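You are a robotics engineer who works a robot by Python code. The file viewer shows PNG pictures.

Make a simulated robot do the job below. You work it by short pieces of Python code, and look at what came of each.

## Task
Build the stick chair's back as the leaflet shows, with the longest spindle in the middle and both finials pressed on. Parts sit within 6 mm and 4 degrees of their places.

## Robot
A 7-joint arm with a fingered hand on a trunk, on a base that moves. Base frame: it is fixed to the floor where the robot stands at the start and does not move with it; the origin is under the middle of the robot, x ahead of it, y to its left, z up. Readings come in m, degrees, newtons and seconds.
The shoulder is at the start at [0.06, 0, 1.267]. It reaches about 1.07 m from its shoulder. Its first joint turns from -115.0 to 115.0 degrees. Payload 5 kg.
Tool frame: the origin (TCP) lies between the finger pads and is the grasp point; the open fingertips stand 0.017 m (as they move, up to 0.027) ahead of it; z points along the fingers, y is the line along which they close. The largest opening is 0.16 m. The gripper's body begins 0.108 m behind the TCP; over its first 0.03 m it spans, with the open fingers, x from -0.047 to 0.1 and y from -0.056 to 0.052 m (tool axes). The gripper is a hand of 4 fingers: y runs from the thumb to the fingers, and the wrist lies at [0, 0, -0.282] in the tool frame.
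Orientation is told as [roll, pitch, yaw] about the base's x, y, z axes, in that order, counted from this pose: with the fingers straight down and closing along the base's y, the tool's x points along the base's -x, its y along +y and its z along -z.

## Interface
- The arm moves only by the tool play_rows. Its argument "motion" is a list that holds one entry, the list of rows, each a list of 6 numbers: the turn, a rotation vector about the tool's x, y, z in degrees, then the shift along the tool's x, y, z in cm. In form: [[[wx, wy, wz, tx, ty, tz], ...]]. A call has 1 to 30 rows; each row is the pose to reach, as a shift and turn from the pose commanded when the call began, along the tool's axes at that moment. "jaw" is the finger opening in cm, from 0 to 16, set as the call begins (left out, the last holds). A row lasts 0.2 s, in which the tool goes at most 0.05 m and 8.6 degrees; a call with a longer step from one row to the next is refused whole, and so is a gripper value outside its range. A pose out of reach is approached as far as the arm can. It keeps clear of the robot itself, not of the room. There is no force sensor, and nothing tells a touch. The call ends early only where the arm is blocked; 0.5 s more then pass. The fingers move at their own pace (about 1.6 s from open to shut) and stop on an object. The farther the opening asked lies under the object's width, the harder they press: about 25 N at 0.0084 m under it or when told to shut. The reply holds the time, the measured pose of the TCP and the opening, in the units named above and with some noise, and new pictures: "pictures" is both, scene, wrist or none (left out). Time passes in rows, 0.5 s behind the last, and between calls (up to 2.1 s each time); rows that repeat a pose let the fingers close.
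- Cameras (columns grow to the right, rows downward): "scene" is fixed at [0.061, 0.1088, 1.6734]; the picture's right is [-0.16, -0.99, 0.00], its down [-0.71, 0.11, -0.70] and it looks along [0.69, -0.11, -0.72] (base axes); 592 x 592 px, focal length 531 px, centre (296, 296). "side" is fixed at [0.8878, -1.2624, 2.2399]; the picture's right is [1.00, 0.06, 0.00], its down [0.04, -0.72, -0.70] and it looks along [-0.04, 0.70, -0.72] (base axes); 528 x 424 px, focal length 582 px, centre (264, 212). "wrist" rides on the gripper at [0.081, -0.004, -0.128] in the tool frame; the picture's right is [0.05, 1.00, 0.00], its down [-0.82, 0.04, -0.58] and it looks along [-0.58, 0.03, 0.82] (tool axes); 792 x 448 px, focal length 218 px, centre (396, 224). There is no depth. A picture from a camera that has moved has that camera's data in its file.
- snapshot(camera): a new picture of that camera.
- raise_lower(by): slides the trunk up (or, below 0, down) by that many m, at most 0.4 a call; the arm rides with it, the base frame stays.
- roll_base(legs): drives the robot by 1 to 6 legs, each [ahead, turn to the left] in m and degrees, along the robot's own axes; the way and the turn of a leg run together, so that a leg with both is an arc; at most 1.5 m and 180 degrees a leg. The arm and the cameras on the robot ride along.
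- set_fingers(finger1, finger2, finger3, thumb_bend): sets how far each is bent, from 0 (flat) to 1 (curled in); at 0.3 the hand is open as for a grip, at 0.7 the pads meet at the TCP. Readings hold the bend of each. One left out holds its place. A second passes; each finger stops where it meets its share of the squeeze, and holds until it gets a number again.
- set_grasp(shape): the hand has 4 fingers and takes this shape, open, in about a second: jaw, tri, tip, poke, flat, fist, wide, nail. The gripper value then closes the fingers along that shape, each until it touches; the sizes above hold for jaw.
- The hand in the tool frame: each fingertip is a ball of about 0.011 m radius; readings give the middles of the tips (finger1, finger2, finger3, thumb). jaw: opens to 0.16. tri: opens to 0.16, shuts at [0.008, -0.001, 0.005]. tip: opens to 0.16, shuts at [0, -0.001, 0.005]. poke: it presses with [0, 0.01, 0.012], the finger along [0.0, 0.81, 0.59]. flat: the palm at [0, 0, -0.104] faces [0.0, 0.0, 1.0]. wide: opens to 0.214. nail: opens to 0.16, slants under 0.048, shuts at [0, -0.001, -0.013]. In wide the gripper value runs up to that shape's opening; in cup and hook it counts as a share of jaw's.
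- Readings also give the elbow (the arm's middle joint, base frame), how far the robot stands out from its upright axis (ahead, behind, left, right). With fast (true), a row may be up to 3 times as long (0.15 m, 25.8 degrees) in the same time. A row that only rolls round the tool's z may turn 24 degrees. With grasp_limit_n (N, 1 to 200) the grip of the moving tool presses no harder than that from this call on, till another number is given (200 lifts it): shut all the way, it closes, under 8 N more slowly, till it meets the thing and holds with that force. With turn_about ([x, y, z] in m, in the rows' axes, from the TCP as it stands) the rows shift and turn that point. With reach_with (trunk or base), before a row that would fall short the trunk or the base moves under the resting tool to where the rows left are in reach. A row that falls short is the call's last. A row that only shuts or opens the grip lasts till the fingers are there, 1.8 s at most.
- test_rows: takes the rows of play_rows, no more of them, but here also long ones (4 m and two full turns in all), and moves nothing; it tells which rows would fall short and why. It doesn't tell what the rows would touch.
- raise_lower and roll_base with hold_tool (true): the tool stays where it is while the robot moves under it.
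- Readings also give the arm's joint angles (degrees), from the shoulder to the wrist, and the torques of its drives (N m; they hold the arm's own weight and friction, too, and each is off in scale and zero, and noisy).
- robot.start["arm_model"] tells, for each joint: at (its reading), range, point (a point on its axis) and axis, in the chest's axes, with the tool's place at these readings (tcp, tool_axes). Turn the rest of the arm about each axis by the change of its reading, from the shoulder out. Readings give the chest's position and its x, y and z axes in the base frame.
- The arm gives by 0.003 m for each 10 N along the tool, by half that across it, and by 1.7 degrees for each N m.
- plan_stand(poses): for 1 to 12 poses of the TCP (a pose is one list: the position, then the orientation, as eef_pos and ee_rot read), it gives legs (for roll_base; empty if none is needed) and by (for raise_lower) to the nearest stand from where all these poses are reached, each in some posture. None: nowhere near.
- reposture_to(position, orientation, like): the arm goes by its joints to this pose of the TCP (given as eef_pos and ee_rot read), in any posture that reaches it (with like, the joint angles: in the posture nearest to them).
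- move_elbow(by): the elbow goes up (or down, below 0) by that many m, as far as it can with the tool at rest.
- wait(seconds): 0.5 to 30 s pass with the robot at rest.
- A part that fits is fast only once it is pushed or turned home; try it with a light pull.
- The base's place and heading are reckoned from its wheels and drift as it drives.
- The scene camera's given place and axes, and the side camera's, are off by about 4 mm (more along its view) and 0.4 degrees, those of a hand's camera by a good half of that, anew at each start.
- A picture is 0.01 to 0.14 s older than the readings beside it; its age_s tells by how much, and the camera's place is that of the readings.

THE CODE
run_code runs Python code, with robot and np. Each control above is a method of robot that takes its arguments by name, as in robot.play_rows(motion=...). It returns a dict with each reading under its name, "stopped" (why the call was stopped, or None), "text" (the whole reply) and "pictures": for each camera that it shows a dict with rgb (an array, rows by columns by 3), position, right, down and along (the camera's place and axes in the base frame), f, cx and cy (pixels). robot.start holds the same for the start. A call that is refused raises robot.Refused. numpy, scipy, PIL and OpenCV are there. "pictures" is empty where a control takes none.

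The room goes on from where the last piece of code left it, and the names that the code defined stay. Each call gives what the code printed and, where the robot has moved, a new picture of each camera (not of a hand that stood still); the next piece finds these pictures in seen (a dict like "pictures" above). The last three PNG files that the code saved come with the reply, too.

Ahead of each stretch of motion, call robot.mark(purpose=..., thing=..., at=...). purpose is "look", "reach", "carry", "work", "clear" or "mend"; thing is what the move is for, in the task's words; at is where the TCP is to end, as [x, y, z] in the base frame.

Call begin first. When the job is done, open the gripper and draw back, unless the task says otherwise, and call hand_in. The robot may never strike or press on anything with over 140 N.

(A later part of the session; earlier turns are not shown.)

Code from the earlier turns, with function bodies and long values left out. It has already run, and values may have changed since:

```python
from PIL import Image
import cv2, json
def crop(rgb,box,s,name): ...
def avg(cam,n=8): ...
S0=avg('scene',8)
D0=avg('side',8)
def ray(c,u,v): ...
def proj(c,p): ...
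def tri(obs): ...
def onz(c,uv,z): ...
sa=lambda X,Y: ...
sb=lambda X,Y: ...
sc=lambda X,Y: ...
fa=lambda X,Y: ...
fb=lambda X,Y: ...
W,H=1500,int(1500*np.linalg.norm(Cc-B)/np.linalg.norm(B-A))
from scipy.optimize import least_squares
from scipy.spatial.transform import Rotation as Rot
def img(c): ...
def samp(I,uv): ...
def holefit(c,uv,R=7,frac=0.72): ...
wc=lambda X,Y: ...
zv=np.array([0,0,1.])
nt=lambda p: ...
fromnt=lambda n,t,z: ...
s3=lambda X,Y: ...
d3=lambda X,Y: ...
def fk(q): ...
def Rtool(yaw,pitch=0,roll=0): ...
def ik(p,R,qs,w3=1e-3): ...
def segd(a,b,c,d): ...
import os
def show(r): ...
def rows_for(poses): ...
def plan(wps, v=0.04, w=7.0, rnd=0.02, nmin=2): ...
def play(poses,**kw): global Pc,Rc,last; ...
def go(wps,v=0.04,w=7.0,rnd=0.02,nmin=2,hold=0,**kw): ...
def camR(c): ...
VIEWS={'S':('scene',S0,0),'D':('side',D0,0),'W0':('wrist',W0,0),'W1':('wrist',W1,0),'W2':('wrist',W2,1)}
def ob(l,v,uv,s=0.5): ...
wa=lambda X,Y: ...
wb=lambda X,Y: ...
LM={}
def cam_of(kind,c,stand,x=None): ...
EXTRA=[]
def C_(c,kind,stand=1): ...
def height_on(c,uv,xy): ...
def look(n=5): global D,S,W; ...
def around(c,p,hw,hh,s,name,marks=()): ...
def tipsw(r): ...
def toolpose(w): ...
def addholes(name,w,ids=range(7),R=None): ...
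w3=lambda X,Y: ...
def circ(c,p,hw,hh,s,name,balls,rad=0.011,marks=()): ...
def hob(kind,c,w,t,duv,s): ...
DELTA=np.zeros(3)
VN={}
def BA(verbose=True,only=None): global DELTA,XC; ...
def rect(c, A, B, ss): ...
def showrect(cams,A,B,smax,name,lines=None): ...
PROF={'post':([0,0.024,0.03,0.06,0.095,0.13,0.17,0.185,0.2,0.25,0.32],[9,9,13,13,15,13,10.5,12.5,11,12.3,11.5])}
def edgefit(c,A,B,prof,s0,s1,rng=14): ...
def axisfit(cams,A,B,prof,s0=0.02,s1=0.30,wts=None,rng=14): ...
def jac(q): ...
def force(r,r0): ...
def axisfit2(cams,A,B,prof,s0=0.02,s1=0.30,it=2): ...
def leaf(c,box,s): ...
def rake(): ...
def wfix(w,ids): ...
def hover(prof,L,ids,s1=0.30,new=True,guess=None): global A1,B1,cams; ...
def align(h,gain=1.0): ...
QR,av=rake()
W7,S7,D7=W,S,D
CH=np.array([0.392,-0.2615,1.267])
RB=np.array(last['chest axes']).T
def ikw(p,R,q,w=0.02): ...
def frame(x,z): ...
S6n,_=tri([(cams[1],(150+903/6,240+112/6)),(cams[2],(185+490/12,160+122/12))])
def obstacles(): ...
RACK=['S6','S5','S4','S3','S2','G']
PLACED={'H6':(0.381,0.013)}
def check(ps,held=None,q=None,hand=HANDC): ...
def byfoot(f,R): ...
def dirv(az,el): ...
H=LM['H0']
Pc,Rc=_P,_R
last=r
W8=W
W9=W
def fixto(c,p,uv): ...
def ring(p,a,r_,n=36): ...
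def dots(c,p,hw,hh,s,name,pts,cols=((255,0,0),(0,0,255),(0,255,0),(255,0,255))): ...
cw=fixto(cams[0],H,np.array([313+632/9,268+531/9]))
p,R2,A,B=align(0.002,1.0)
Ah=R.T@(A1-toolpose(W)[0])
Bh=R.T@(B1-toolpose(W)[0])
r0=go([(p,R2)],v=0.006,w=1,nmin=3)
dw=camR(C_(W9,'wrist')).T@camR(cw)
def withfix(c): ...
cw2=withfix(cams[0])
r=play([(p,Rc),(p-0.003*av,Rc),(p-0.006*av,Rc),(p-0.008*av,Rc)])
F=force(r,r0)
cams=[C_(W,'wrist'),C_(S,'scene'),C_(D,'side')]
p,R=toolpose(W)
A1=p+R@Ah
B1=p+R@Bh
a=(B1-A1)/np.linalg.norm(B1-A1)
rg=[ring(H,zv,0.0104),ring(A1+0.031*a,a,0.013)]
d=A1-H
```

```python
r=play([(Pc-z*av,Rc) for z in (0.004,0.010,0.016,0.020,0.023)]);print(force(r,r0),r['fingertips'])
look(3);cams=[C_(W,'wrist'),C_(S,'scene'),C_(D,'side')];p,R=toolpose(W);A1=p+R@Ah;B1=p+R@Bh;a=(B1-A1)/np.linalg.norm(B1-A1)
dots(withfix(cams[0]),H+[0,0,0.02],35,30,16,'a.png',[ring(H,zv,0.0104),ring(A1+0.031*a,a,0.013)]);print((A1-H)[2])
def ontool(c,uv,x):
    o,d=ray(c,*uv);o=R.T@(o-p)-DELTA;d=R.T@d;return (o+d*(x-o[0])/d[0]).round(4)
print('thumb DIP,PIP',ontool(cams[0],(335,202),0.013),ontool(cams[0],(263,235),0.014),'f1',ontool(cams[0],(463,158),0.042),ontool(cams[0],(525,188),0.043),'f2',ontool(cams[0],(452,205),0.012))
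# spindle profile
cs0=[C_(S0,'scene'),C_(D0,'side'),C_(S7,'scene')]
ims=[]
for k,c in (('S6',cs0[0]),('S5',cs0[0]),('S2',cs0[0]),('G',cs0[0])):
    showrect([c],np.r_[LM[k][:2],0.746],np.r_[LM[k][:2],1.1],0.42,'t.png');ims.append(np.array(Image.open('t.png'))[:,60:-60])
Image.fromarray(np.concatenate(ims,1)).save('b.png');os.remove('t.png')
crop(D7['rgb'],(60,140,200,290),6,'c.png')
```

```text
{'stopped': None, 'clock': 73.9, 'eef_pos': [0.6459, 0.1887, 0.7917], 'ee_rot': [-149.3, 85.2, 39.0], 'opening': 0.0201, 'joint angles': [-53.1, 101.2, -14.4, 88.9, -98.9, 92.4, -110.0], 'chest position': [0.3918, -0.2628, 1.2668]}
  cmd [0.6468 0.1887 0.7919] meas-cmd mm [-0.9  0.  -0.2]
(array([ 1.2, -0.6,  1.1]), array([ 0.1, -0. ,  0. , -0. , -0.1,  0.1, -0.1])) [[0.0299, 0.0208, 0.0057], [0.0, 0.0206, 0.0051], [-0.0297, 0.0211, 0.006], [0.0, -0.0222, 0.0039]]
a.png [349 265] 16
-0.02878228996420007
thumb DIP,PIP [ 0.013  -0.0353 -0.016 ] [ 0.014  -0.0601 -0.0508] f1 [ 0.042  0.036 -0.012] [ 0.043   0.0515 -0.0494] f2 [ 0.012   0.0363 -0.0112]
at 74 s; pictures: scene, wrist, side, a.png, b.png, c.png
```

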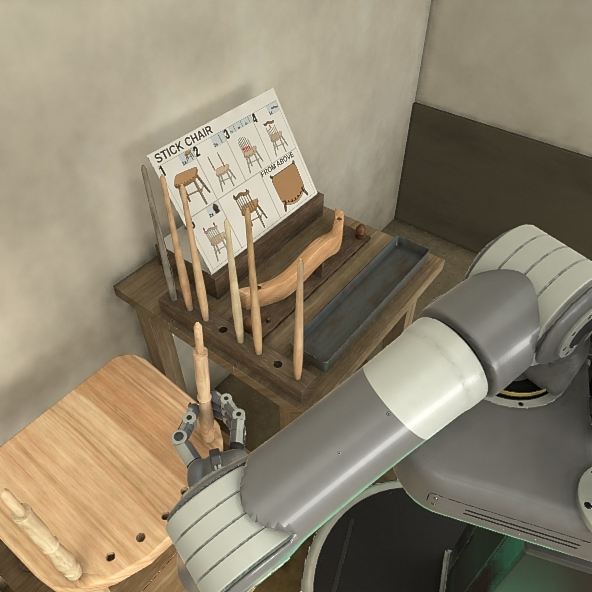

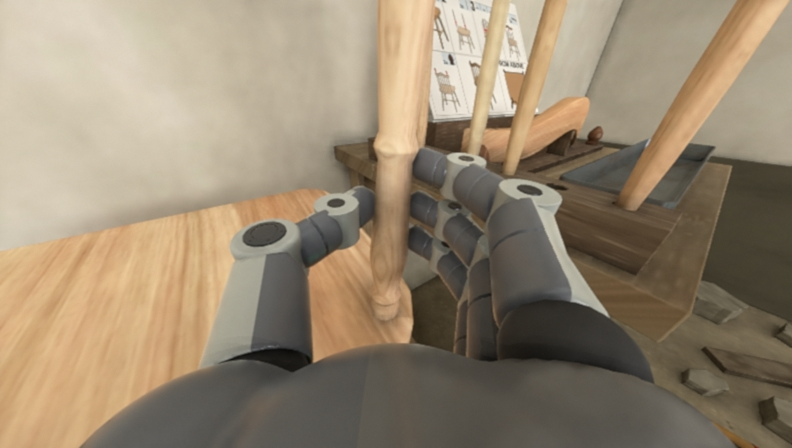

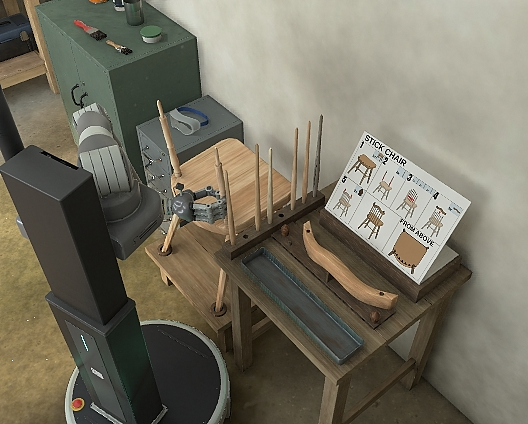

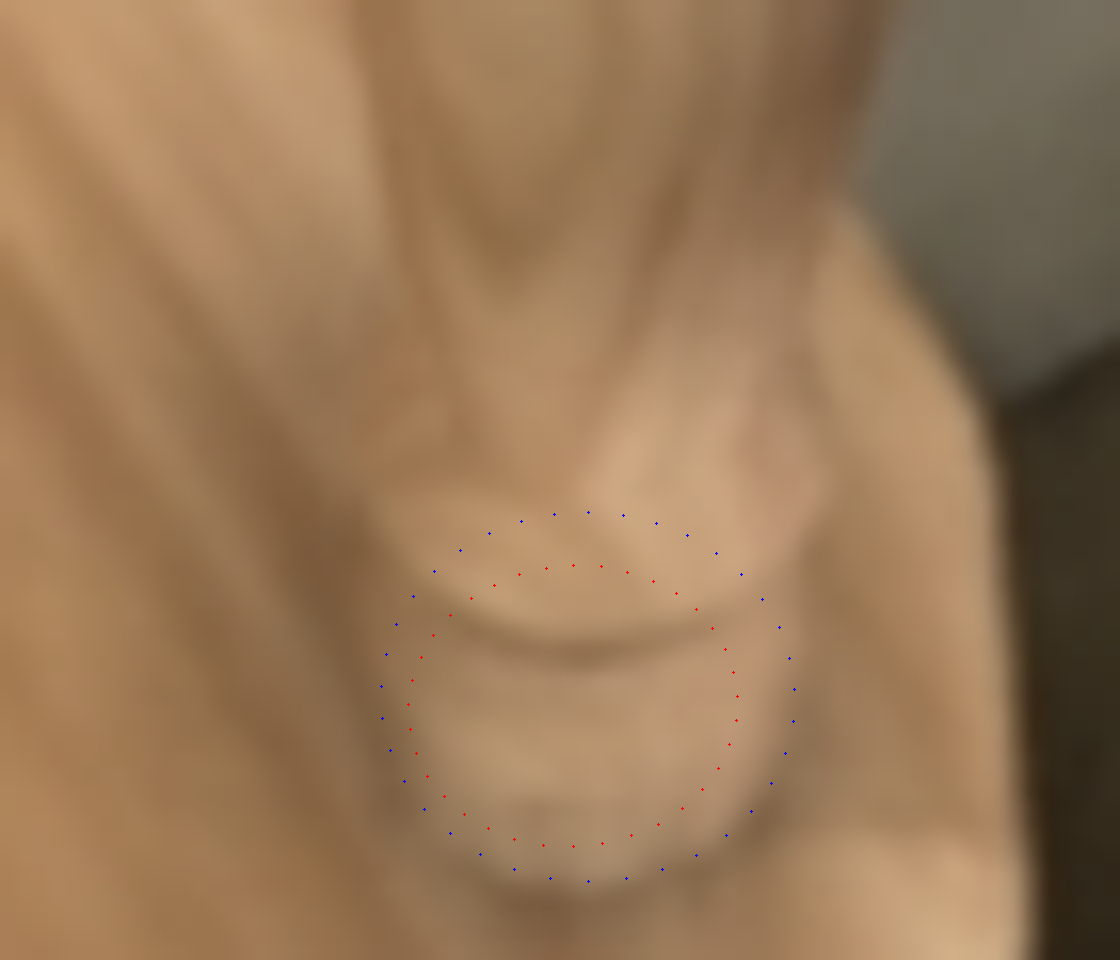

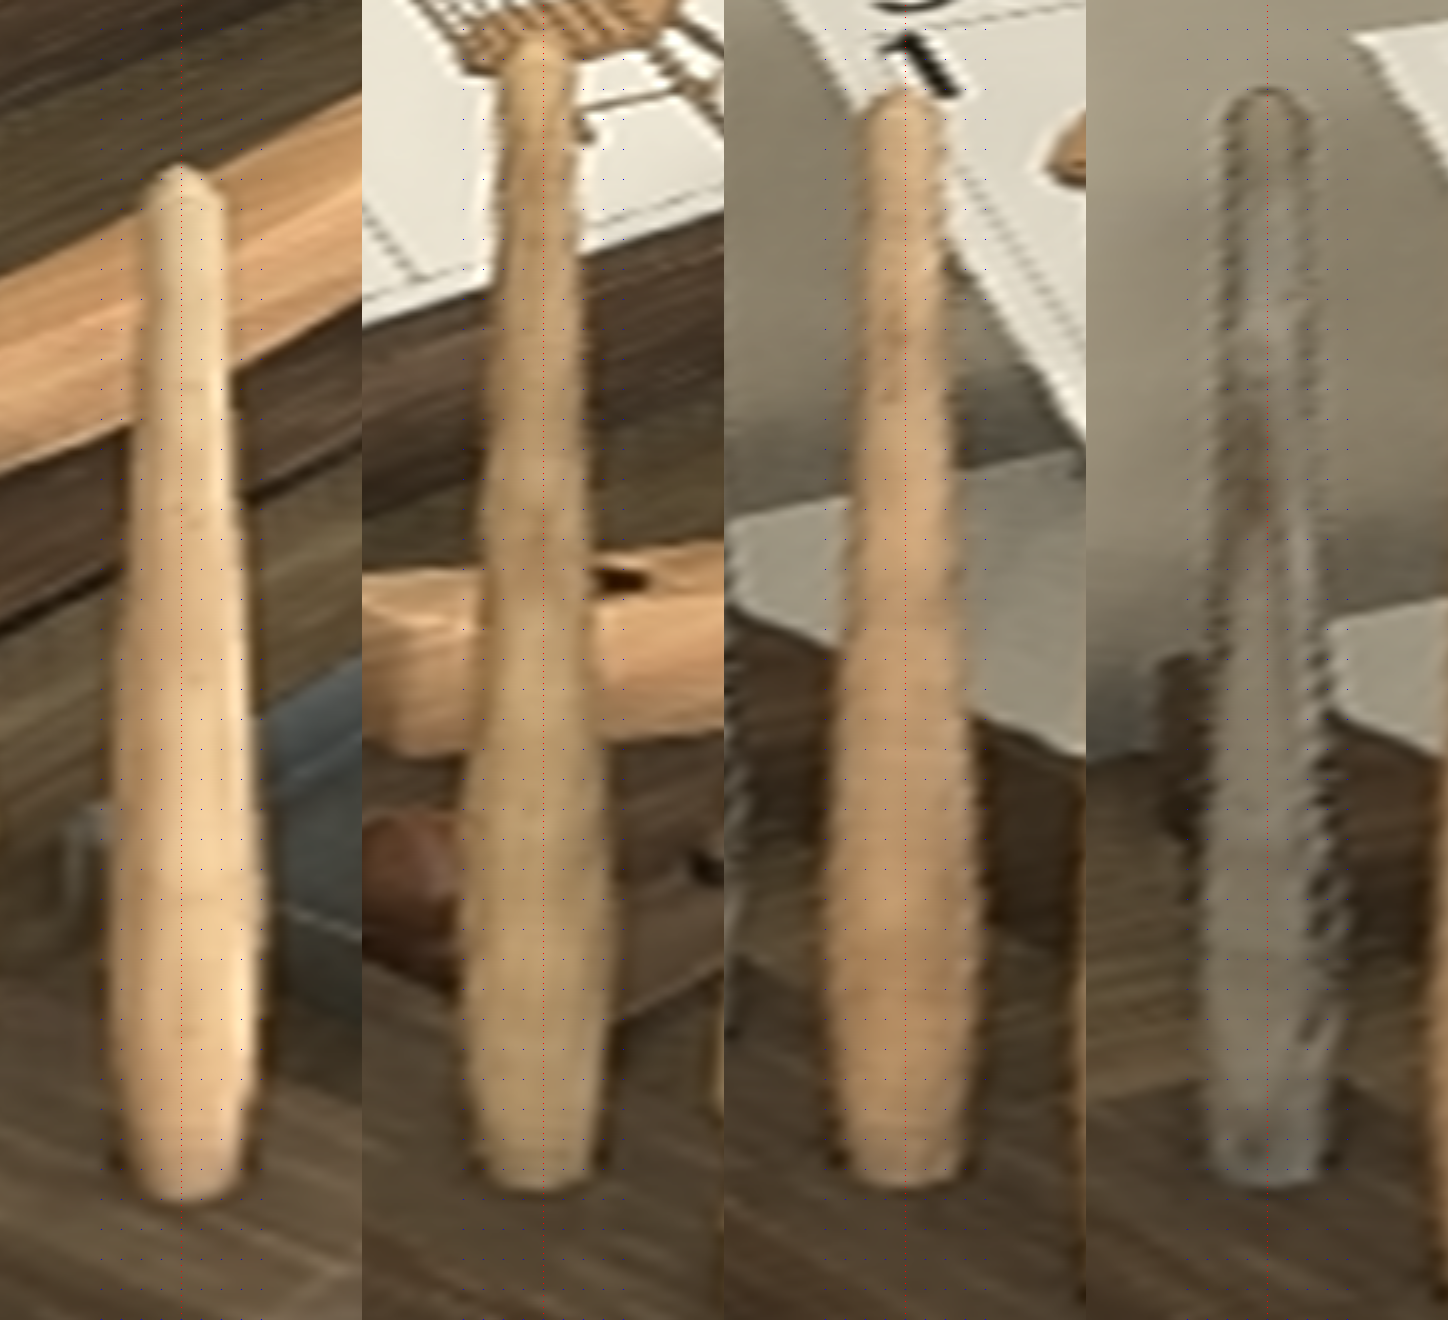

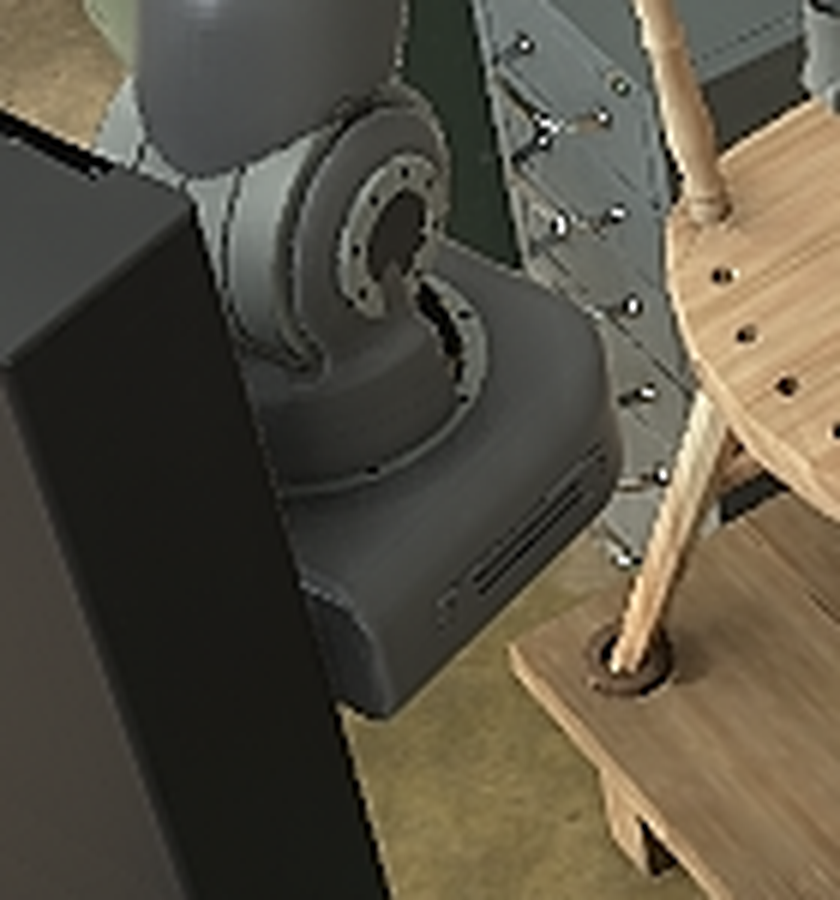

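```python
PLACED['H0']=(0.381,0.013)
PROF['sp']=([0,0.035,0.06,0.09,0.14,0.19,0.24,0.3,0.36],[7,7.2,8.7,9.5,9.5,8,6.5,5.7,5.3])
VIEWS['S7']=('scene',S,0);VIEWS['D7']=('side',D,0);VIEWS['W10']=('wrist',W,1);W10=W
for n,k in (('K2','P2'),('K5','P1')):
    LM[n]=np.r_[LM[k][:2],0.776]
    for v,c,rr in (('S7',cams[1],7),('D7',cams[2],4.5)):
        u0=proj(c,LM[n]);uv,sz=holefit(c,u0,rr);print(n,v,(uv-u0).round(2),np.round(sz,1));ob(n,v,uv,0.3)
dots(cams[0],LM['K2'],130,110,4.5,'a.png',[ring(LM['K2'],zv,0.01),ring(LM['K5'],zv,0.01),np.array([LM[k] for k in('L1','L2','L3','F1','TC1','RH0')])])
AXS={}
for k in RACK:
    A=np.r_[LM[k][:2],0.746];B=LM[k].copy()
    cc=[cams[1],cams[2]] if k=='S6' else [C_(S0,'scene'),C_(D0,'side')]
    if k=='S6':B=S6n.copy()
    A,B=axisfit2(cc,A,B,PROF['sp'],0.04,0.33,2);AXS[k]=(A,B);print(k,nt(A),nt(B))
HANDC=[((-0.02,-0.025,-0.13),(0.02,-0.025,-0.13),0.033),((-0.02,0.025,-0.13),(0.02,0.025,-0.13),0.033),((0,0,-0.17),(0,0,-0.28),0.045),((0.05,0,-0.14),(0.088,0,-0.135),0.02)]
def handc(op):
    e=(op-0.02)/2;L=list(HANDC)
    L+=[((0,-0.04,-0.11),(0,-0.06-0.3*e,-0.051),0.015),((0,-0.06-0.3*e,-0.051),(0,-0.036-0.8*e,-0.016),0.0125),((0,-0.036-0.8*e,-0.016),(0,-0.022-e,0.004),0.012)]
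    for x in(-.03,0,.03):L+=[((x,0.04,-0.1),(x,0.052+0.35*e,-0.049),0.013),((x,0.052+0.35*e,-0.049),(x,0.036+0.8*e,-0.012),0.011),((x,0.036+0.8*e,-0.012),(x,0.021+e,0.006),0.011)]
    return L
SG=0.135
def rackgrasp(k,psi):
    A,B=AXS[k];a=(B-A)/np.linalg.norm(B-A);R=frame(a,dirv(psi,0));return A+SG*a-0.005*R[:,2]+0.001*R[:,1],R
def seatpose(h,psi,ht):
    R=frame(av,dirv(psi,0));return LM[h]+(SG+ht)*av-0.005*R[:,2]+0.001*R[:,1],R
for nm,(p,R) in [('S6 -5',rackgrasp('S6',-5)),('S6 10',rackgrasp('S6',10)),('S5',rackgrasp('S5',15)),('S4',rackgrasp('S4',25)),('S3',rackgrasp('S3',40)),('S2',rackgrasp('S2',43)),('H1',seatpose('H1',30,-0.03)),('H2',seatpose('H2',54,-0.03)),('H3',seatpose('H3',35,-0.03)),('H4',seatpose('H4',32,-0.03)),('H5',seatpose('H5',25,-0.03))]:
    q,e=ikw(p,R,np.array(last['joint angles']));print(nm,q.round(),nt(RB@fk(q)[2][3]+CH).round(2),robot.test_rows(motion=[rows_for([(p-0.05*R[:,2],R),(p,R)])])['text'].split('fingertips')[0])
```

```text
K2 S7 [ 0.08 -0.3 ] [7.1 8.7]
K2 D7 [-0.46 -0.53] [3.8 5.1]
K5 S7 [-0.37 -0.11] [5.9 8.4]
K5 D7 [-0.3  -0.62] [3.2 5.4]
a.png [424  81] 4.5
  cam 0 tip 0.0 top 0.0 e(n,t) [-0.8  0.6] q 0.71 ok 1.00
  cam 1 tip 0.0 top 0.0 e(n,t) [0.85 0.53] q 0.58 ok 1.00
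S6 [0.5101 0.4818 0.746 ] [0.5007 0.4772 1.109 ]
  cam 0 tip 0.0 top 0.0 e(n,t) [-0.71  0.7 ] q 0.59 ok 1.00
  cam 1 tip -0.2 top 0.5 e(n,t) [0.79 0.62] q 0.59 ok 1.00
S5 [0.6137 0.4807 0.746 ] [0.6154 0.4826 1.1546]
  cam 0 tip 0.0 top 0.0 e(n,t) [-0.68  0.73] q 0.65 ok 1.00
  cam 1 tip 0.2 top 0.0 e(n,t) [0.77 0.64] q 0.55 ok 1.00
S4 [0.6652 0.4797 0.746 ] [0.6654 0.4799 1.11  ]
  cam 0 tip 0.0 top 0.0 e(n,t) [-0.61  0.79] q 0.58 ok 1.00
  cam 1 tip 0.2 top -0.2 e(n,t) [0.73 0.68] q 0.54 ok 1.00
S3 [0.771  0.4805 0.746 ] [0.771  0.4812 1.1364]
  cam 0 tip 0.0 top 0.0 e(n,t) [-0.58  0.81] q 0.58 ok 1.00
  cam 1 tip -0.2 top 0.5 e(n,t) [0.72 0.7 ] q 0.55 ok 1.00
S2 [0.8226 0.4801 0.746 ] [0.8239 0.4814 1.1361]
  cam 0 tip 0.0 top 0.0 e(n,t) [-0.55  0.83] q 0.54 ok 1.00
  cam 1 tip 0.2 top 0.0 e(n,t) [0.7  0.71] q 0.60 ok 1.00
G [0.8753 0.4812 0.746 ] [0.8765 0.4793 1.1363]
S6 -5 [-45.  90.  -9. 120. -98.  86. -89.] [0.33 0.09 1.23] every row is in reach

S6 10 [ -51.   96.   -9.  126. -110.   90.  -76.] [0.3  0.08 1.18] every row is in reach

S5 [ -44.   95.  -20.  123. -125.   85.  -75.] [0.35 0.1  1.19] every row is in reach

S4 [ -43.  100.  -27.  121. -138.   88.  -69.] [0.35 0.12 1.16] every row is in reach

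S3 [ -36.  109.  -42.  112. -158.   92.  -61.] [0.39 0.16 1.12] every row is in reach

S2 [ -30.  109.  -46.  105. -163.   91.  -61.] [0.42 0.19 1.12] every row is in reach

H1 [ -65.  106.  -14.   94. -110.   94.  -99.] [0.21 0.08 1.12] would fall short: row 1 (row 1: the arm would meet the robot's body; short by 0.011 m and 2.0 degrees; another posture of the arm reaches the last pose; with reach_with the robot looks for a place from which the rows are in reach)

H2 [ -75.  112.  -17.  100. -125.   97.  -88.] [0.15 0.09 1.09] would fall short: row 1, 2 (row 1: the arm would meet the robot's body; short by 0.059 m and 19.0 degrees; another posture of the arm reaches the last pose; with reach_with the robot looks for a place from which the rows are in reach)

H3 [ -71.  105.  -14.   85. -108.   95. -111.] [0.17 0.07 1.13] would fall short: row 1 (row 1: the arm would meet the robot's body; short by 0.05 m and 6.0 degrees; another posture of the arm reaches the last pose; with reach_with the robot looks for a place from which the rows are in reach)

H4 [ -70.  105.  -15.   74. -105.   97. -122.] [0.18 0.08 1.13] would fall short: row 1, 2 (row 1: the arm would meet the robot's body; short by 0.074 m and 7.0 degrees; the last pose is in reach with the trunk moved by -0.05 m; with reach_with the robot looks for a place from which the rows are in reach)

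H5 [ -66.  109.  -17.   54. -100.  103. -141.] [0.2  0.09 1.1 ] would fall short: row 1, 2 (row 1: the arm would meet the robot's body; short by 0.12 m and 7.0 degrees; the last pose is in reach with the trunk moved by -0.05 m; with reach_with the robot looks for a place from which the rows are in reach)
at 74 s; pictures: scene, wrist, side, a.png
```

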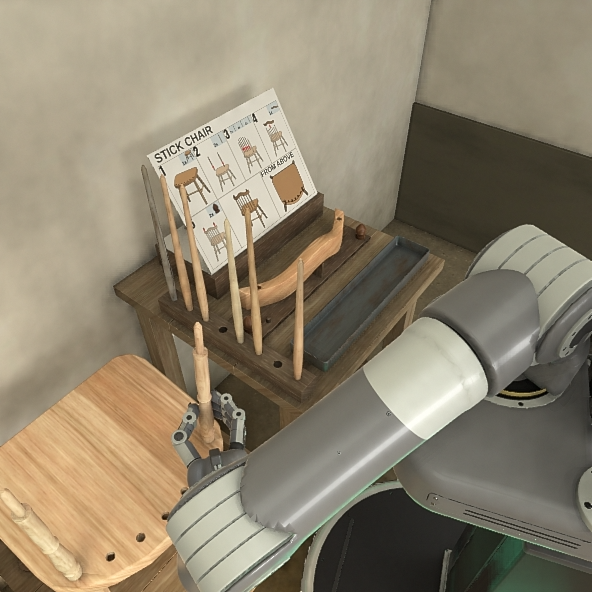

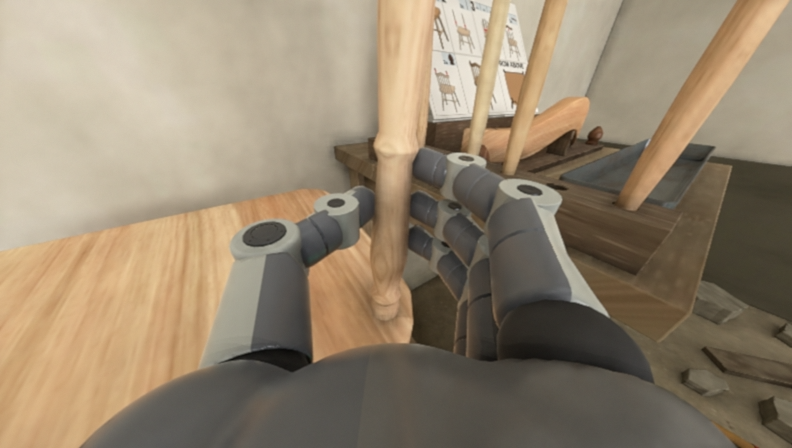

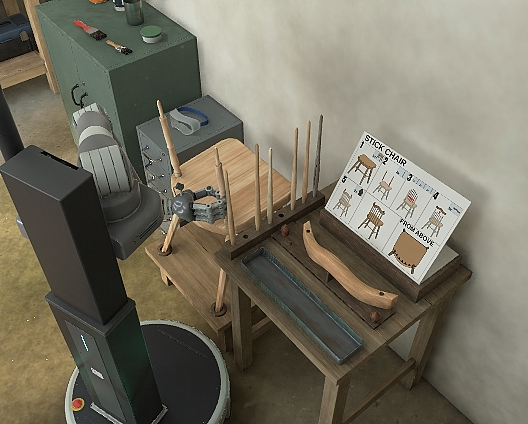

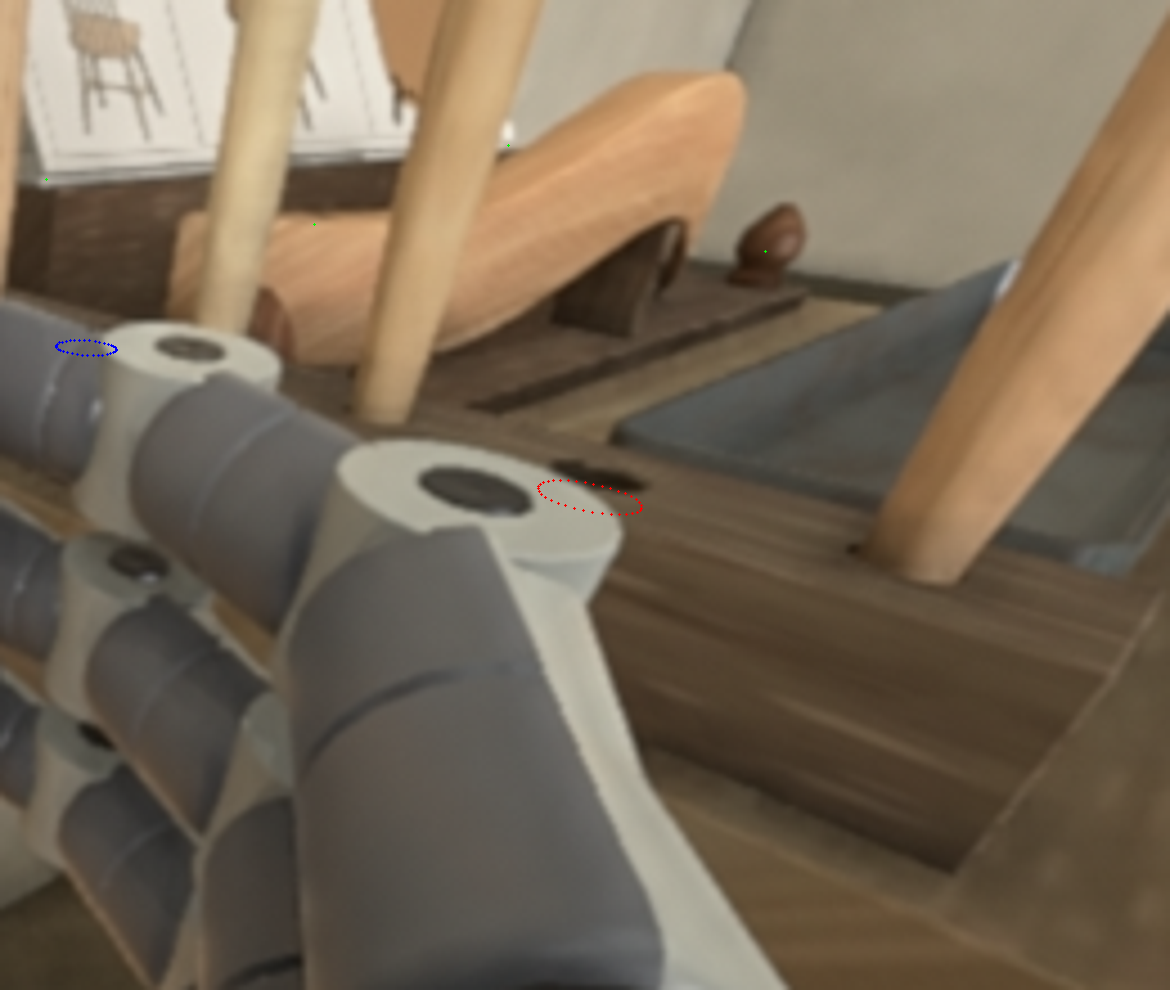

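```python
VIEWS['W9']=('wrist',W9,1);ob('H0','W9',(313+632/9,268+531/9),0.4)
ob('K2','W10',(424+598/4.5,81+475/4.5),0.5);ob('L3','W10',(424+43/4.5,81+181/4.5),0.7)
addholes('W8',W8,[0,2])
EXTRA.append(lambda L,x:[(L['K2'][2]-L['K5'][2])/0.0005])
BA(only=[f'H{i}' for i in range(7)]+['K2','K5','S2','S6','RH0','RH1','F0','F1'])
print({k:np.round(v*1000,1) for k,v in VN.items()})
POS=[('S6 -5',rackgrasp('S6',-5)),('S6 10',rackgrasp('S6',10)),('S5',rackgrasp('S5',15)),('S4',rackgrasp('S4',25)),('S3',rackgrasp('S3',35)),('S2',rackgrasp('S2',38)),('H1',seatpose('H1',25,-0.03)),('H2',seatpose('H2',52,-0.03)),('H3',seatpose('H3',30,-0.03)),('H4',seatpose('H4',32,-0.03)),('H5',seatpose('H5',22,-0.03))]
for d in (0.08,0.14):
  print('trunk',-d)
  for nm,(p,R) in POS:
    p=p+[0,0,d];q,e=ikw(p,R,np.array(last['joint angles']));print(nm,q.round(),(nt(RB@fk(q)[2][3]+CH)-[0,0,d]).round(2),robot.test_rows(motion=[rows_for([(p-0.05*R[:,2]+[0,0,0.04],R),(p,R),(p-0.05*R[:,2],R)])])['text'].split('fingertips')[0].strip()[:130])
```

```text
W8 0 [-0.22  1.15] [17.8 19.9]
W8 2 [-0.24  0.58] [12.5 13.5]
cost 65.73937246337576 n 369
cal [ 2.1 -2.7  0.8  1.  -5.6 -3.1 -1.2 -1.5  0.7  0.4  2.1  7.3  1.5  4.   0.2  0.5  5.4 -1.2  5.5 -4.3  9.8 -0.6 -1.3 -1.3]
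sd [1.9 2.3 1.5 1.6 1.7 2.6 3.8 3.4 3.1 1.7 1.7 2.5 0.5 0.6 0.7 1.4 1.1 1.1 1.7 1.3 2.5 0.8 0.6 0.9]
[('H0', 'W4', array([ 0.47, -0.24])), ('hand', 'wrist', array([ 0.5, -1.2])), ('hand', 'wrist', array([0.2, 0.2])), ('hand', 'scene', array([-0.1, -0.6])), ('hand', 'scene', array([-0.2,  0. ])), ('hand', 'scene', array([0. , 0.3])), ('hand', 'side', array([0.5, 0.2])), ('hand', 'side', array([ 0.2, -0.2]))]
F0 [0.8684 0.083  0.7734] [0.6899 0.5339 0.7734] [1.4 1.3 2.1]
F1 [ 1.1546 -0.247   0.7733] [0.6726 0.9705 0.7733] [2.  1.4 2. ]
H0 [0.6528 0.1953 0.6734] [0.6096 0.3046 0.6734] [0.4 0.4 0.7]
H1 [0.5948 0.216  0.6723] [0.5814 0.2497 0.6723] [0.4 0.4 0.7]
H2 [0.5448 0.2446 0.6717] [0.5646 0.1946 0.6717] [0.4 0.4 0.7]
H3 [0.503  0.2807 0.6714] [0.5588 0.1397 0.6714] [0.5 0.5 0.7]
H4 [0.4691 0.3248 0.6716] [0.5643 0.0843 0.6716] [0.5 0.5 0.7]
H5 [0.4428 0.3766 0.6724] [0.5806 0.0286 0.6724] [0.5 0.5 0.7]
H6 [0.425  0.4367 0.6731] [ 0.6088 -0.0274  0.6731] [0.6 0.7 0.8]
K2 [0.738  0.0339 0.7814] [0.5611 0.4805 0.7814] [0.8 0.6 0.8]
K5 [0.8512 0.1416 0.7812] [0.7174 0.4795 0.7812] [1.  0.7 0.9]
RH0 [0.9463 0.0518 0.8064] [0.7253 0.6101 0.8064] [0.8 0.6 1.3]
RH1 [ 1.1735 -0.1882  0.8063] [0.7266 0.9405 0.8063] [1.2 1.  1.2]
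S2 [0.9282 0.2127 1.1381] [0.8223 0.4803 1.1381] [1.9 1.3 1.6]
S6 [ 0.7021 -0.0021  1.1121] [0.5104 0.4821 1.1121] [0.7 0.7 1.4]
{'W0': array([ 0. , -0. ,  0. , -0.1, -0.2, -0.2]), 'W2': array([-0.5,  0. ,  0.3, -0.2, -0.2, -0.4]), 'W3': array([ 0.7,  0.2, -0.1,  0.4,  0.5, -0.1]), 'W4': array([-0.1,  0.1,  0.3, -0.3,  0.1,  0.3]), 'W5': array([ 0. ,  0.4, -0.4, -0.2,  0.2,  0.5]), 'W6': array([-0.2, -0.1, -0.1,  0.2, -0.3, -0.2]), 'W10': array([-0.1,  0.1,  0.1,  0.1, -0.1,  0.1]), 'W9': array([ 0.1,  0.1, -0.1, -0.1,  0. , -0. ]), 'W8': array([ 0.1, -0.4, -0.1,  0.2,  0.1,  0. ])}
trunk -0.08
S6 -5 [ -47.   79.  -11.  132. -100.   85.  -88.] [0.33 0.09 1.23] every row is in reach
S6 10 [ -51.   86.  -10.  139. -113.   90.  -74.] [0.3  0.08 1.18] every row is in reach
S5 [ -45.   84.  -23.  134. -130.   86.  -74.] [0.35 0.1  1.19] every row is in reach
S4 [ -43.   90.  -30.  133. -145.   90.  -68.] [0.36 0.11 1.15] every row is in reach
S3 [ -35.   94.  -42.  122. -163.   91.  -64.] [0.41 0.14 1.13] every row is in reach
S2 [ -34.   99.  -49.  116. -164.   85.  -57.] [0.41 0.15 1.1 ] every row is in reach
H1 [ -64.   93.  -14.  106. -109.   93. -100.] [0.22 0.06 1.13] every row is in reach
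H2 [ -75.  100.  -17.  114. -128.   97.  -85.] [0.15 0.06 1.08] every row is in reach
H3 [ -70.   92.  -14.   97. -107.   95. -112.] [0.18 0.05 1.13] every row is in reach
H4 [ -71.   93.  -15.   90. -106.   95. -119.] [0.17 0.05 1.13] every row is in reach
H5 [ -68.   96.  -17.   69.  -99.  102. -139.] [0.2  0.06 1.11] every row is in reach
trunk -0.14
S6 -5 [ -48.   69.  -13.  140. -100.   84.  -90.] [0.32 0.1  1.23] every row is in reach
S6 10 [ -52.   76.  -12.  147. -115.   90.  -75.] [0.3  0.08 1.18] would fall short: row 1, 2 (row 1: the arm would meet the robot's body; short by 0.047 m and 1.0 degrees; another posture of the a
S5 [ -45.   75.  -26.  142. -134.   86.  -75.] [0.34 0.1  1.19] would fall short: row 1 (row 1: joint 4 at its end (1 is at the shoulder); short by 0.018 m and 1.0 degrees; another posture of th
S4 [ -43.   81.  -34.  140. -151.   91.  -68.] [0.36 0.11 1.15] would fall short: row 1 (row 1: joint 4 at its end (1 is at the shoulder); short by 0.019 m and 1.0 degrees; another posture of th
S3 [ -42.   93.  -50.  129. -164.   84.  -53.] [0.38 0.12 1.08] every row is in reach
S2 [ -43.  103.  -59.  122. -164.   76.  -41.] [0.37 0.13 1.02] would fall short: row 1, 2 (row 1: the arm would meet the robot's body; short by 0.009 m and 1.0 degrees; another posture of the a
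H1 [ -65.   85.  -15.  115. -110.   92.  -99.] [0.21 0.05 1.12] every row is in reach
H2 [ -75.   92.  -19.  123. -131.   97.  -83.] [0.15 0.05 1.08] every row is in reach
H3 [ -71.   83.  -15.  106. -108.   94. -111.] [0.17 0.05 1.13] every row is in reach
H4 [ -72.   84.  -16.   99. -108.   94. -118.] [0.16 0.05 1.13] every row is in reach
H5 [ -69.   87.  -17.   79. -100.  100. -138.] [0.19 0.05 1.11] every row is in reach
at 74 s; pictures: scene, wrist, side
```

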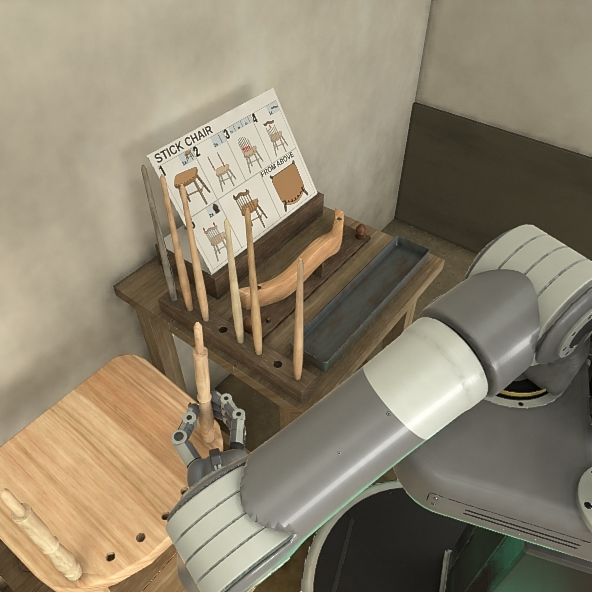

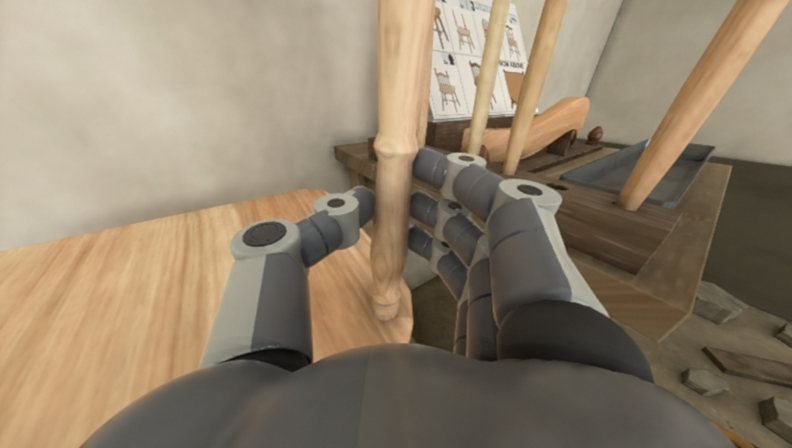

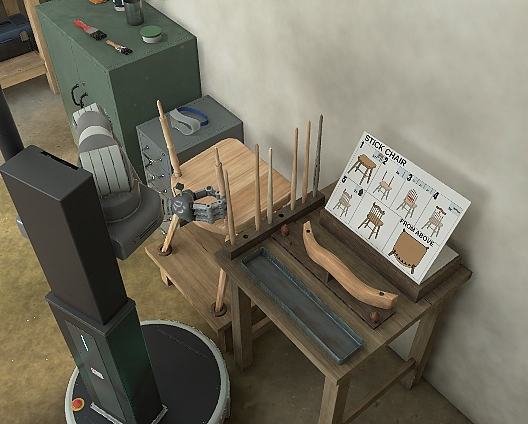

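```python
cams=[C_(W10,'wrist'),C_(S,'scene'),C_(D,'side')]
for k in RACK:
    A,B=AXS[k];A=A.copy();A[2]=0.751
    cc=[cams[1],cams[2]] if k=='S6' else [C_(S0,'scene'),C_(D0,'side')]
    AXS[k]=axisfit2(cc,A,B+[0,0,0.002],PROF['sp'],0.04,0.33,1)
print({k:(nt(a),nt(b)) for k,(a,b) in AXS.items()})
SG=0.13
robot.mark(purpose='clear',thing='second post',at=list(Pc-0.06*Rc[:,2]))
r=play([(Pc,Rc)],jaw=4.5)
g,Rg=rackgrasp('S6',-3)
def sync(w=None):
    w=avg('wrist',1) if w is None else w;p,R=toolpose(w);e=p+R@DELTA-Pc;print('hand - cmd mm (n,t,z)',(1000*nt(e)).round(1),'deg',np.degrees(Rot.from_matrix(R@Rc.T).as_rotvec()).round(2));return e
err=sync()
pre=g-0.05*Rg[:,2]+[0,0,0.08]
ps=plan([(Pc-0.06*Rc[:,2]+[0,0,0.01],Rc),(fromnt(0.49,0.33,0.88),None),(pre,Rg)],v=0.035,rnd=0.015)
check(ps,hand=handc(0.045));print(robot.test_rows(motion=[rows_for(ps)])['text'])
robot.mark(purpose='reach',thing='short spindle',at=list(g))
r=play(ps);z0=r['chest position'][2]
r=robot.raise_lower(by=-0.08);show(r);last=r
Pc=Pc+[0,0,-0.08];CH[2]-=0.08;err=sync()
r=go([(g-err,Rg)],v=0.015)
def graspview(k):
    global cams
    look(4);cams=[C_(W,'wrist'),C_(S,'scene'),C_(D,'side')];p,R=toolpose(W)
    A,B=AXS[k];a=(B-A)/np.linalg.norm(B-A);print('axis in hand',(1000*(R.T@(A+SG*a-p)-DELTA)).round(1))
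    for j,c in enumerate(cams):
        x=edgefit(c,A,B,PROF['sp'],*[(0.05,0.2),(0.2,0.34),(0.2,0.34)][j],rng=6);print(j,round(x[0]*1e3,1),round(x[1]*1e3,1),(R.T@x[2]).round(2),round(x[3],2))
    T=[p+R@(np.array(t)+DELTA) for t in last['fingertips']];ax=[A+s*a for s in (0.03,SG,0.25,0.35)]
    circ(cams[0],p,110,150,3,'a.png',T,marks=ax);circ(cams[1],p,50,50,7,'b.png',T,marks=ax);circ(cams[2],p,30,30,14,'c.png',T,marks=ax)
graspview('S6')
```

```text
cam 0 tip -0.2 top 0.0 e(n,t) [-0.8  0.6] q 0.71 ok 1.00
  cam 1 tip -0.5 top -0.5 e(n,t) [0.85 0.53] q 0.59 ok 1.00
  cam 0 tip -0.2 top 0.0 e(n,t) [-0.71  0.7 ] q 0.59 ok 1.00
  cam 1 tip -1.0 top -0.2 e(n,t) [0.79 0.62] q 0.59 ok 1.00
  cam 0 tip 0.0 top 0.0 e(n,t) [-0.68  0.74] q 0.65 ok 1.00
  cam 1 tip -1.0 top -0.5 e(n,t) [0.77 0.64] q 0.55 ok 1.00
  cam 0 tip -0.2 top 0.0 e(n,t) [-0.61  0.79] q 0.58 ok 1.00
  cam 1 tip -1.0 top 0.0 e(n,t) [0.73 0.68] q 0.54 ok 1.00
  cam 0 tip -0.2 top 0.0 e(n,t) [-0.58  0.81] q 0.58 ok 1.00
  cam 1 tip -1.0 top -0.2 e(n,t) [0.71 0.7 ] q 0.55 ok 1.00
  cam 0 tip -0.5 top 0.2 e(n,t) [-0.55  0.83] q 0.54 ok 1.00
  cam 1 tip -0.5 top -0.8 e(n,t) [0.7  0.71] q 0.61 ok 1.00
{'S6': (array([0.5099, 0.4812, 0.751 ]), array([0.5004, 0.4767, 1.111 ])), 'S5': (array([0.6131, 0.4798, 0.751 ]), array([0.6153, 0.4824, 1.1566])), 'S4': (array([0.6645, 0.4791, 0.751 ]), array([0.665 , 0.4796, 1.112 ])), 'S3': (array([0.7703, 0.4797, 0.751 ]), array([0.771 , 0.4812, 1.1384])), 'S2': (array([0.822 , 0.4794, 0.751 ]), array([0.8237, 0.4812, 1.1381])), 'G': (array([0.8752, 0.4805, 0.751 ]), array([0.8757, 0.479 , 1.1383]))}
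{'stopped': None, 'clock': 75.3, 'eef_pos': [0.646, 0.1884, 0.7919], 'ee_rot': [-150.5, 85.3, 37.6], 'opening': 0.0434, 'joint angles': [-53.1, 101.2, -14.4, 89.0, -98.9, 92.4, -110.0], 'chest position': [0.3917, -0.263, 1.2668]}
  cmd [0.6468 0.1887 0.7919] meas-cmd mm [-0.8 -0.3 -0. ]
hand - cmd mm (n,t,z) [-3.2  0.9 -0.8] deg [-0.15  0.22  0.26]
n 11 q [-50.  77.  -5. 132. -97.  91. -91.] zmin 9 {('hand', 'H0'): (np.float64(0.008), 0), ('hand', 'S6'): (np.float64(0.038), 10)}
every row is in reach
fingertips at the last pose, as now bent (base frame): [[0.645, -0.035, 0.99], [0.647, -0.035, 0.96], [0.647, -0.035, 0.93], [0.648, 0.033, 0.961]]
{'stopped': None, 'clock': 78.0, 'eef_pos': [0.6411, -0.0012, 0.9596], 'ee_rot': [-168.1, 88.4, 8.9], 'opening': 0.0436, 'joint angles': [-49.2, 77.7, -4.4, 131.6, -97.2, 91.3, -91.1], 'chest position': [0.3915, -0.2608, 1.2695]}
  cmd [ 0.6425 -0.001   0.9594] meas-cmd mm [-1.4 -0.2  0.2]
{'stopped': None, 'clock': 79.5, 'eef_pos': [0.6412, -0.001, 0.8804], 'ee_rot': [-168.5, 88.3, 8.3], 'opening': 0.0436, 'joint angles': [-49.1, 77.1, -4.4, 132.1, -97.4, 91.5, -91.2], 'chest position': [0.391, -0.2621, 1.1857]}
hand - cmd mm (n,t,z) [-1.7 -0.3 -0.5] deg [-0.3   0.    0.01]
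{'stopped': None, 'clock': 80.9, 'eef_pos': [0.6936, -0.0032, 0.8834], 'ee_rot': [-168.5, 88.3, 8.4], 'opening': 0.0436, 'joint angles': [-45.9, 78.7, -10.2, 133.2, -102.7, 87.0, -87.1], 'chest position': [0.391, -0.2621, 1.1857]}
  cmd [ 0.6939 -0.0027  0.8813] meas-cmd mm [-0.3 -0.5  2.1]
axis in hand [ 0.2 -2.   4.5]
0 -1.2 -1.8 [-0.    1.   -0.01] 0.68
1 -1.2 0.5 [-0.    0.99 -0.12] 0.67
2 4.2 -3.0 [-0.   -0.24  0.97] 0.6
None origin 285 57 scale 3
None origin 250 298 scale 7
None origin 199 194 scale 14
at 81 s; pictures: scene, wrist, side, a.png, b.png, c.png
```

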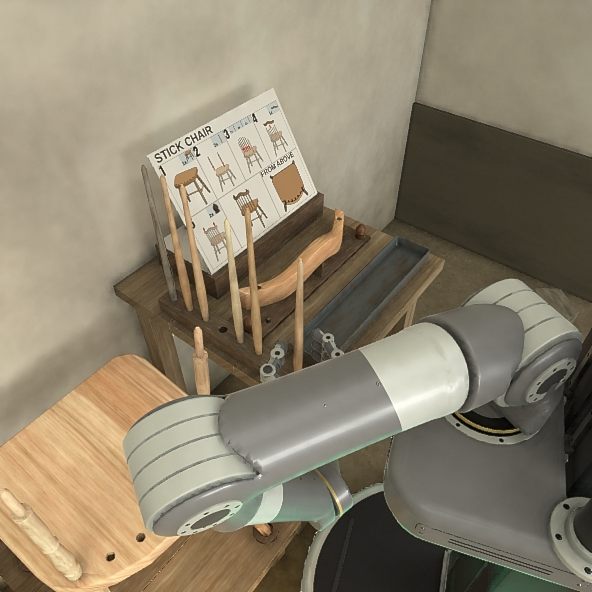

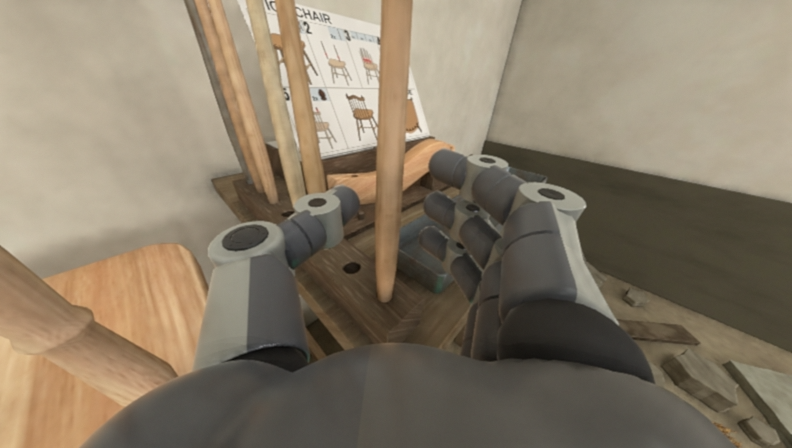

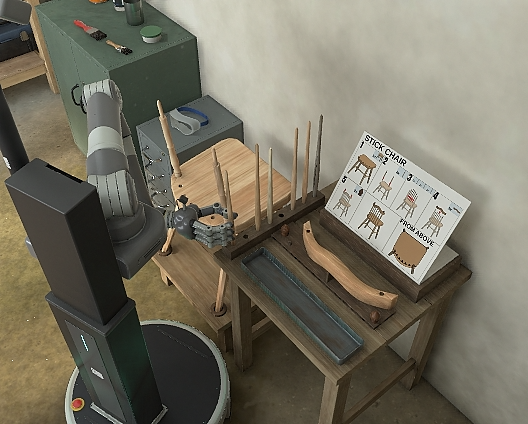

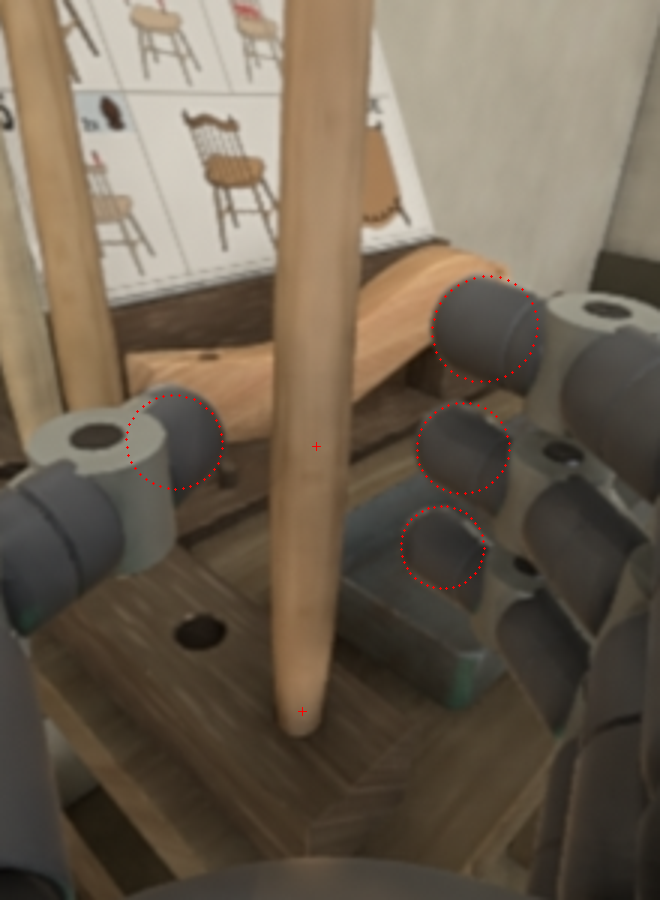

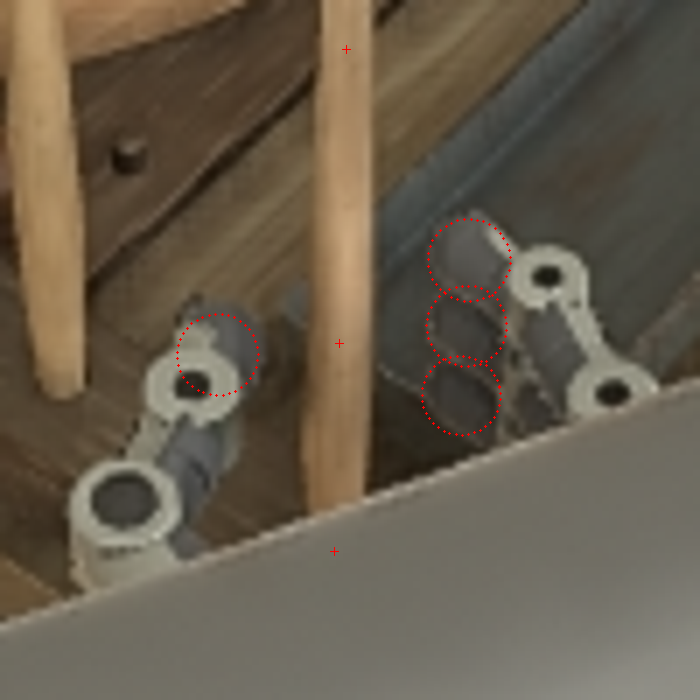

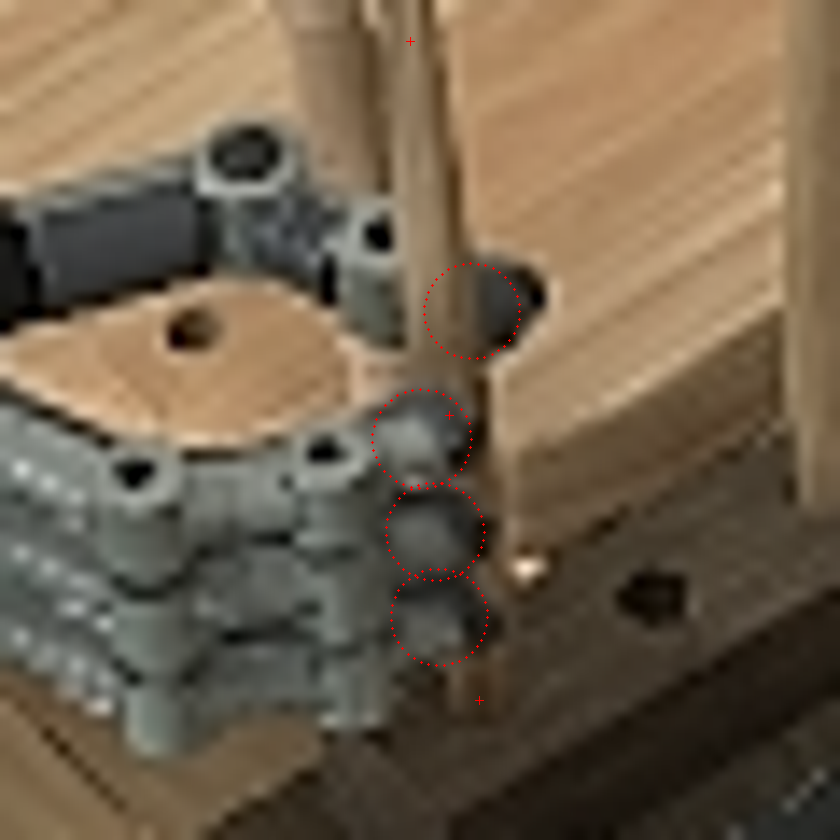

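```python
def grip(dy=0,dz=0):
    p=Pc+dy*Rc[:,1]+dz*Rc[:,2]
    if abs(dy)+abs(dz)>0: play([(p,Rc)],jaw=3.2)
    r=play([(Pc,Rc)],jaw=0);print(r['fingertips']);return r
r=grip(-0.002)
assert 0.012<r['opening']<0.02
robot.mark(purpose='carry',thing='short spindle',at=list(seatpose('H1',25,-0.03)[0]))
r=go([(Pc+0.048*Rc[:,0],None)],v=0.015);print(r['fingertips'])
look(4);cams=[C_(W,'wrist'),C_(S,'scene'),C_(D,'side')];p,R=toolpose(W)
held=(np.array([-SG,-0.001,0.005]),np.array([0.36-SG,-0.001,0.005]),0.009)
A=p+R@(held[0]+DELTA);B=p+R@(held[1]+DELTA)
showrect(cams,A,B,0.38,'a.png')
dots(cams[0],A,50,40,12,'b.png',[ring(A,R[:,0],0.007),ring(np.r_[AXS['S6'][0][:2],0.781],zv,0.008),ring(LM['K2'],zv,0.01)])
```

```text
{'stopped': None, 'clock': 81.6, 'eef_pos': [0.6937, -0.0007, 0.8821], 'ee_rot': [-167.8, 88.3, 9.1], 'opening': 0.0353, 'joint angles': [-45.9, 78.6, -10.3, 133.0, -102.7, 87.0, -87.5], 'chest position': [0.391, -0.2621, 1.1857]}
  cmd [ 0.694  -0.0007  0.8814] meas-cmd mm [-0.3 -0.   0.7]
{'stopped': None, 'clock': 82.9, 'eef_pos': [0.6937, -0.0008, 0.882], 'ee_rot': [-169.0, 88.4, 7.8], 'opening': 0.0145, 'joint angles': [-45.9, 78.6, -10.3, 133.0, -102.7, 87.0, -87.5], 'chest position': [0.391, -0.2621, 1.1857]}
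  cmd [ 0.694  -0.0007  0.8814] meas-cmd mm [-0.3 -0.1  0.6]
[[0.0298, 0.0158, 0.0065], [0.0, 0.0168, 0.0061], [-0.0299, 0.0167, 0.0068], [-0.0003, -0.0208, 0.0044]]
{'stopped': None, 'clock': 84.3, 'eef_pos': [0.6915, -0.0026, 0.9303], 'ee_rot': [-167.7, 88.5, 9.2], 'opening': 0.0136, 'joint angles': [-46.8, 71.1, -11.5, 139.2, -103.4, 86.9, -88.9], 'chest position': [0.3926, -0.2617, 1.1889]}
  cmd [ 0.6927 -0.0011  0.9293] meas-cmd mm [-1.2 -1.5  1. ]
[[0.0298, 0.0158, 0.0065], [0.0, 0.0168, 0.0061], [-0.0294, 0.016, 0.0074], [-0.0014, -0.0192, 0.0041]]
b.png [336 271] 12
at 84 s; pictures: scene, wrist, side, a.png, b.png
```

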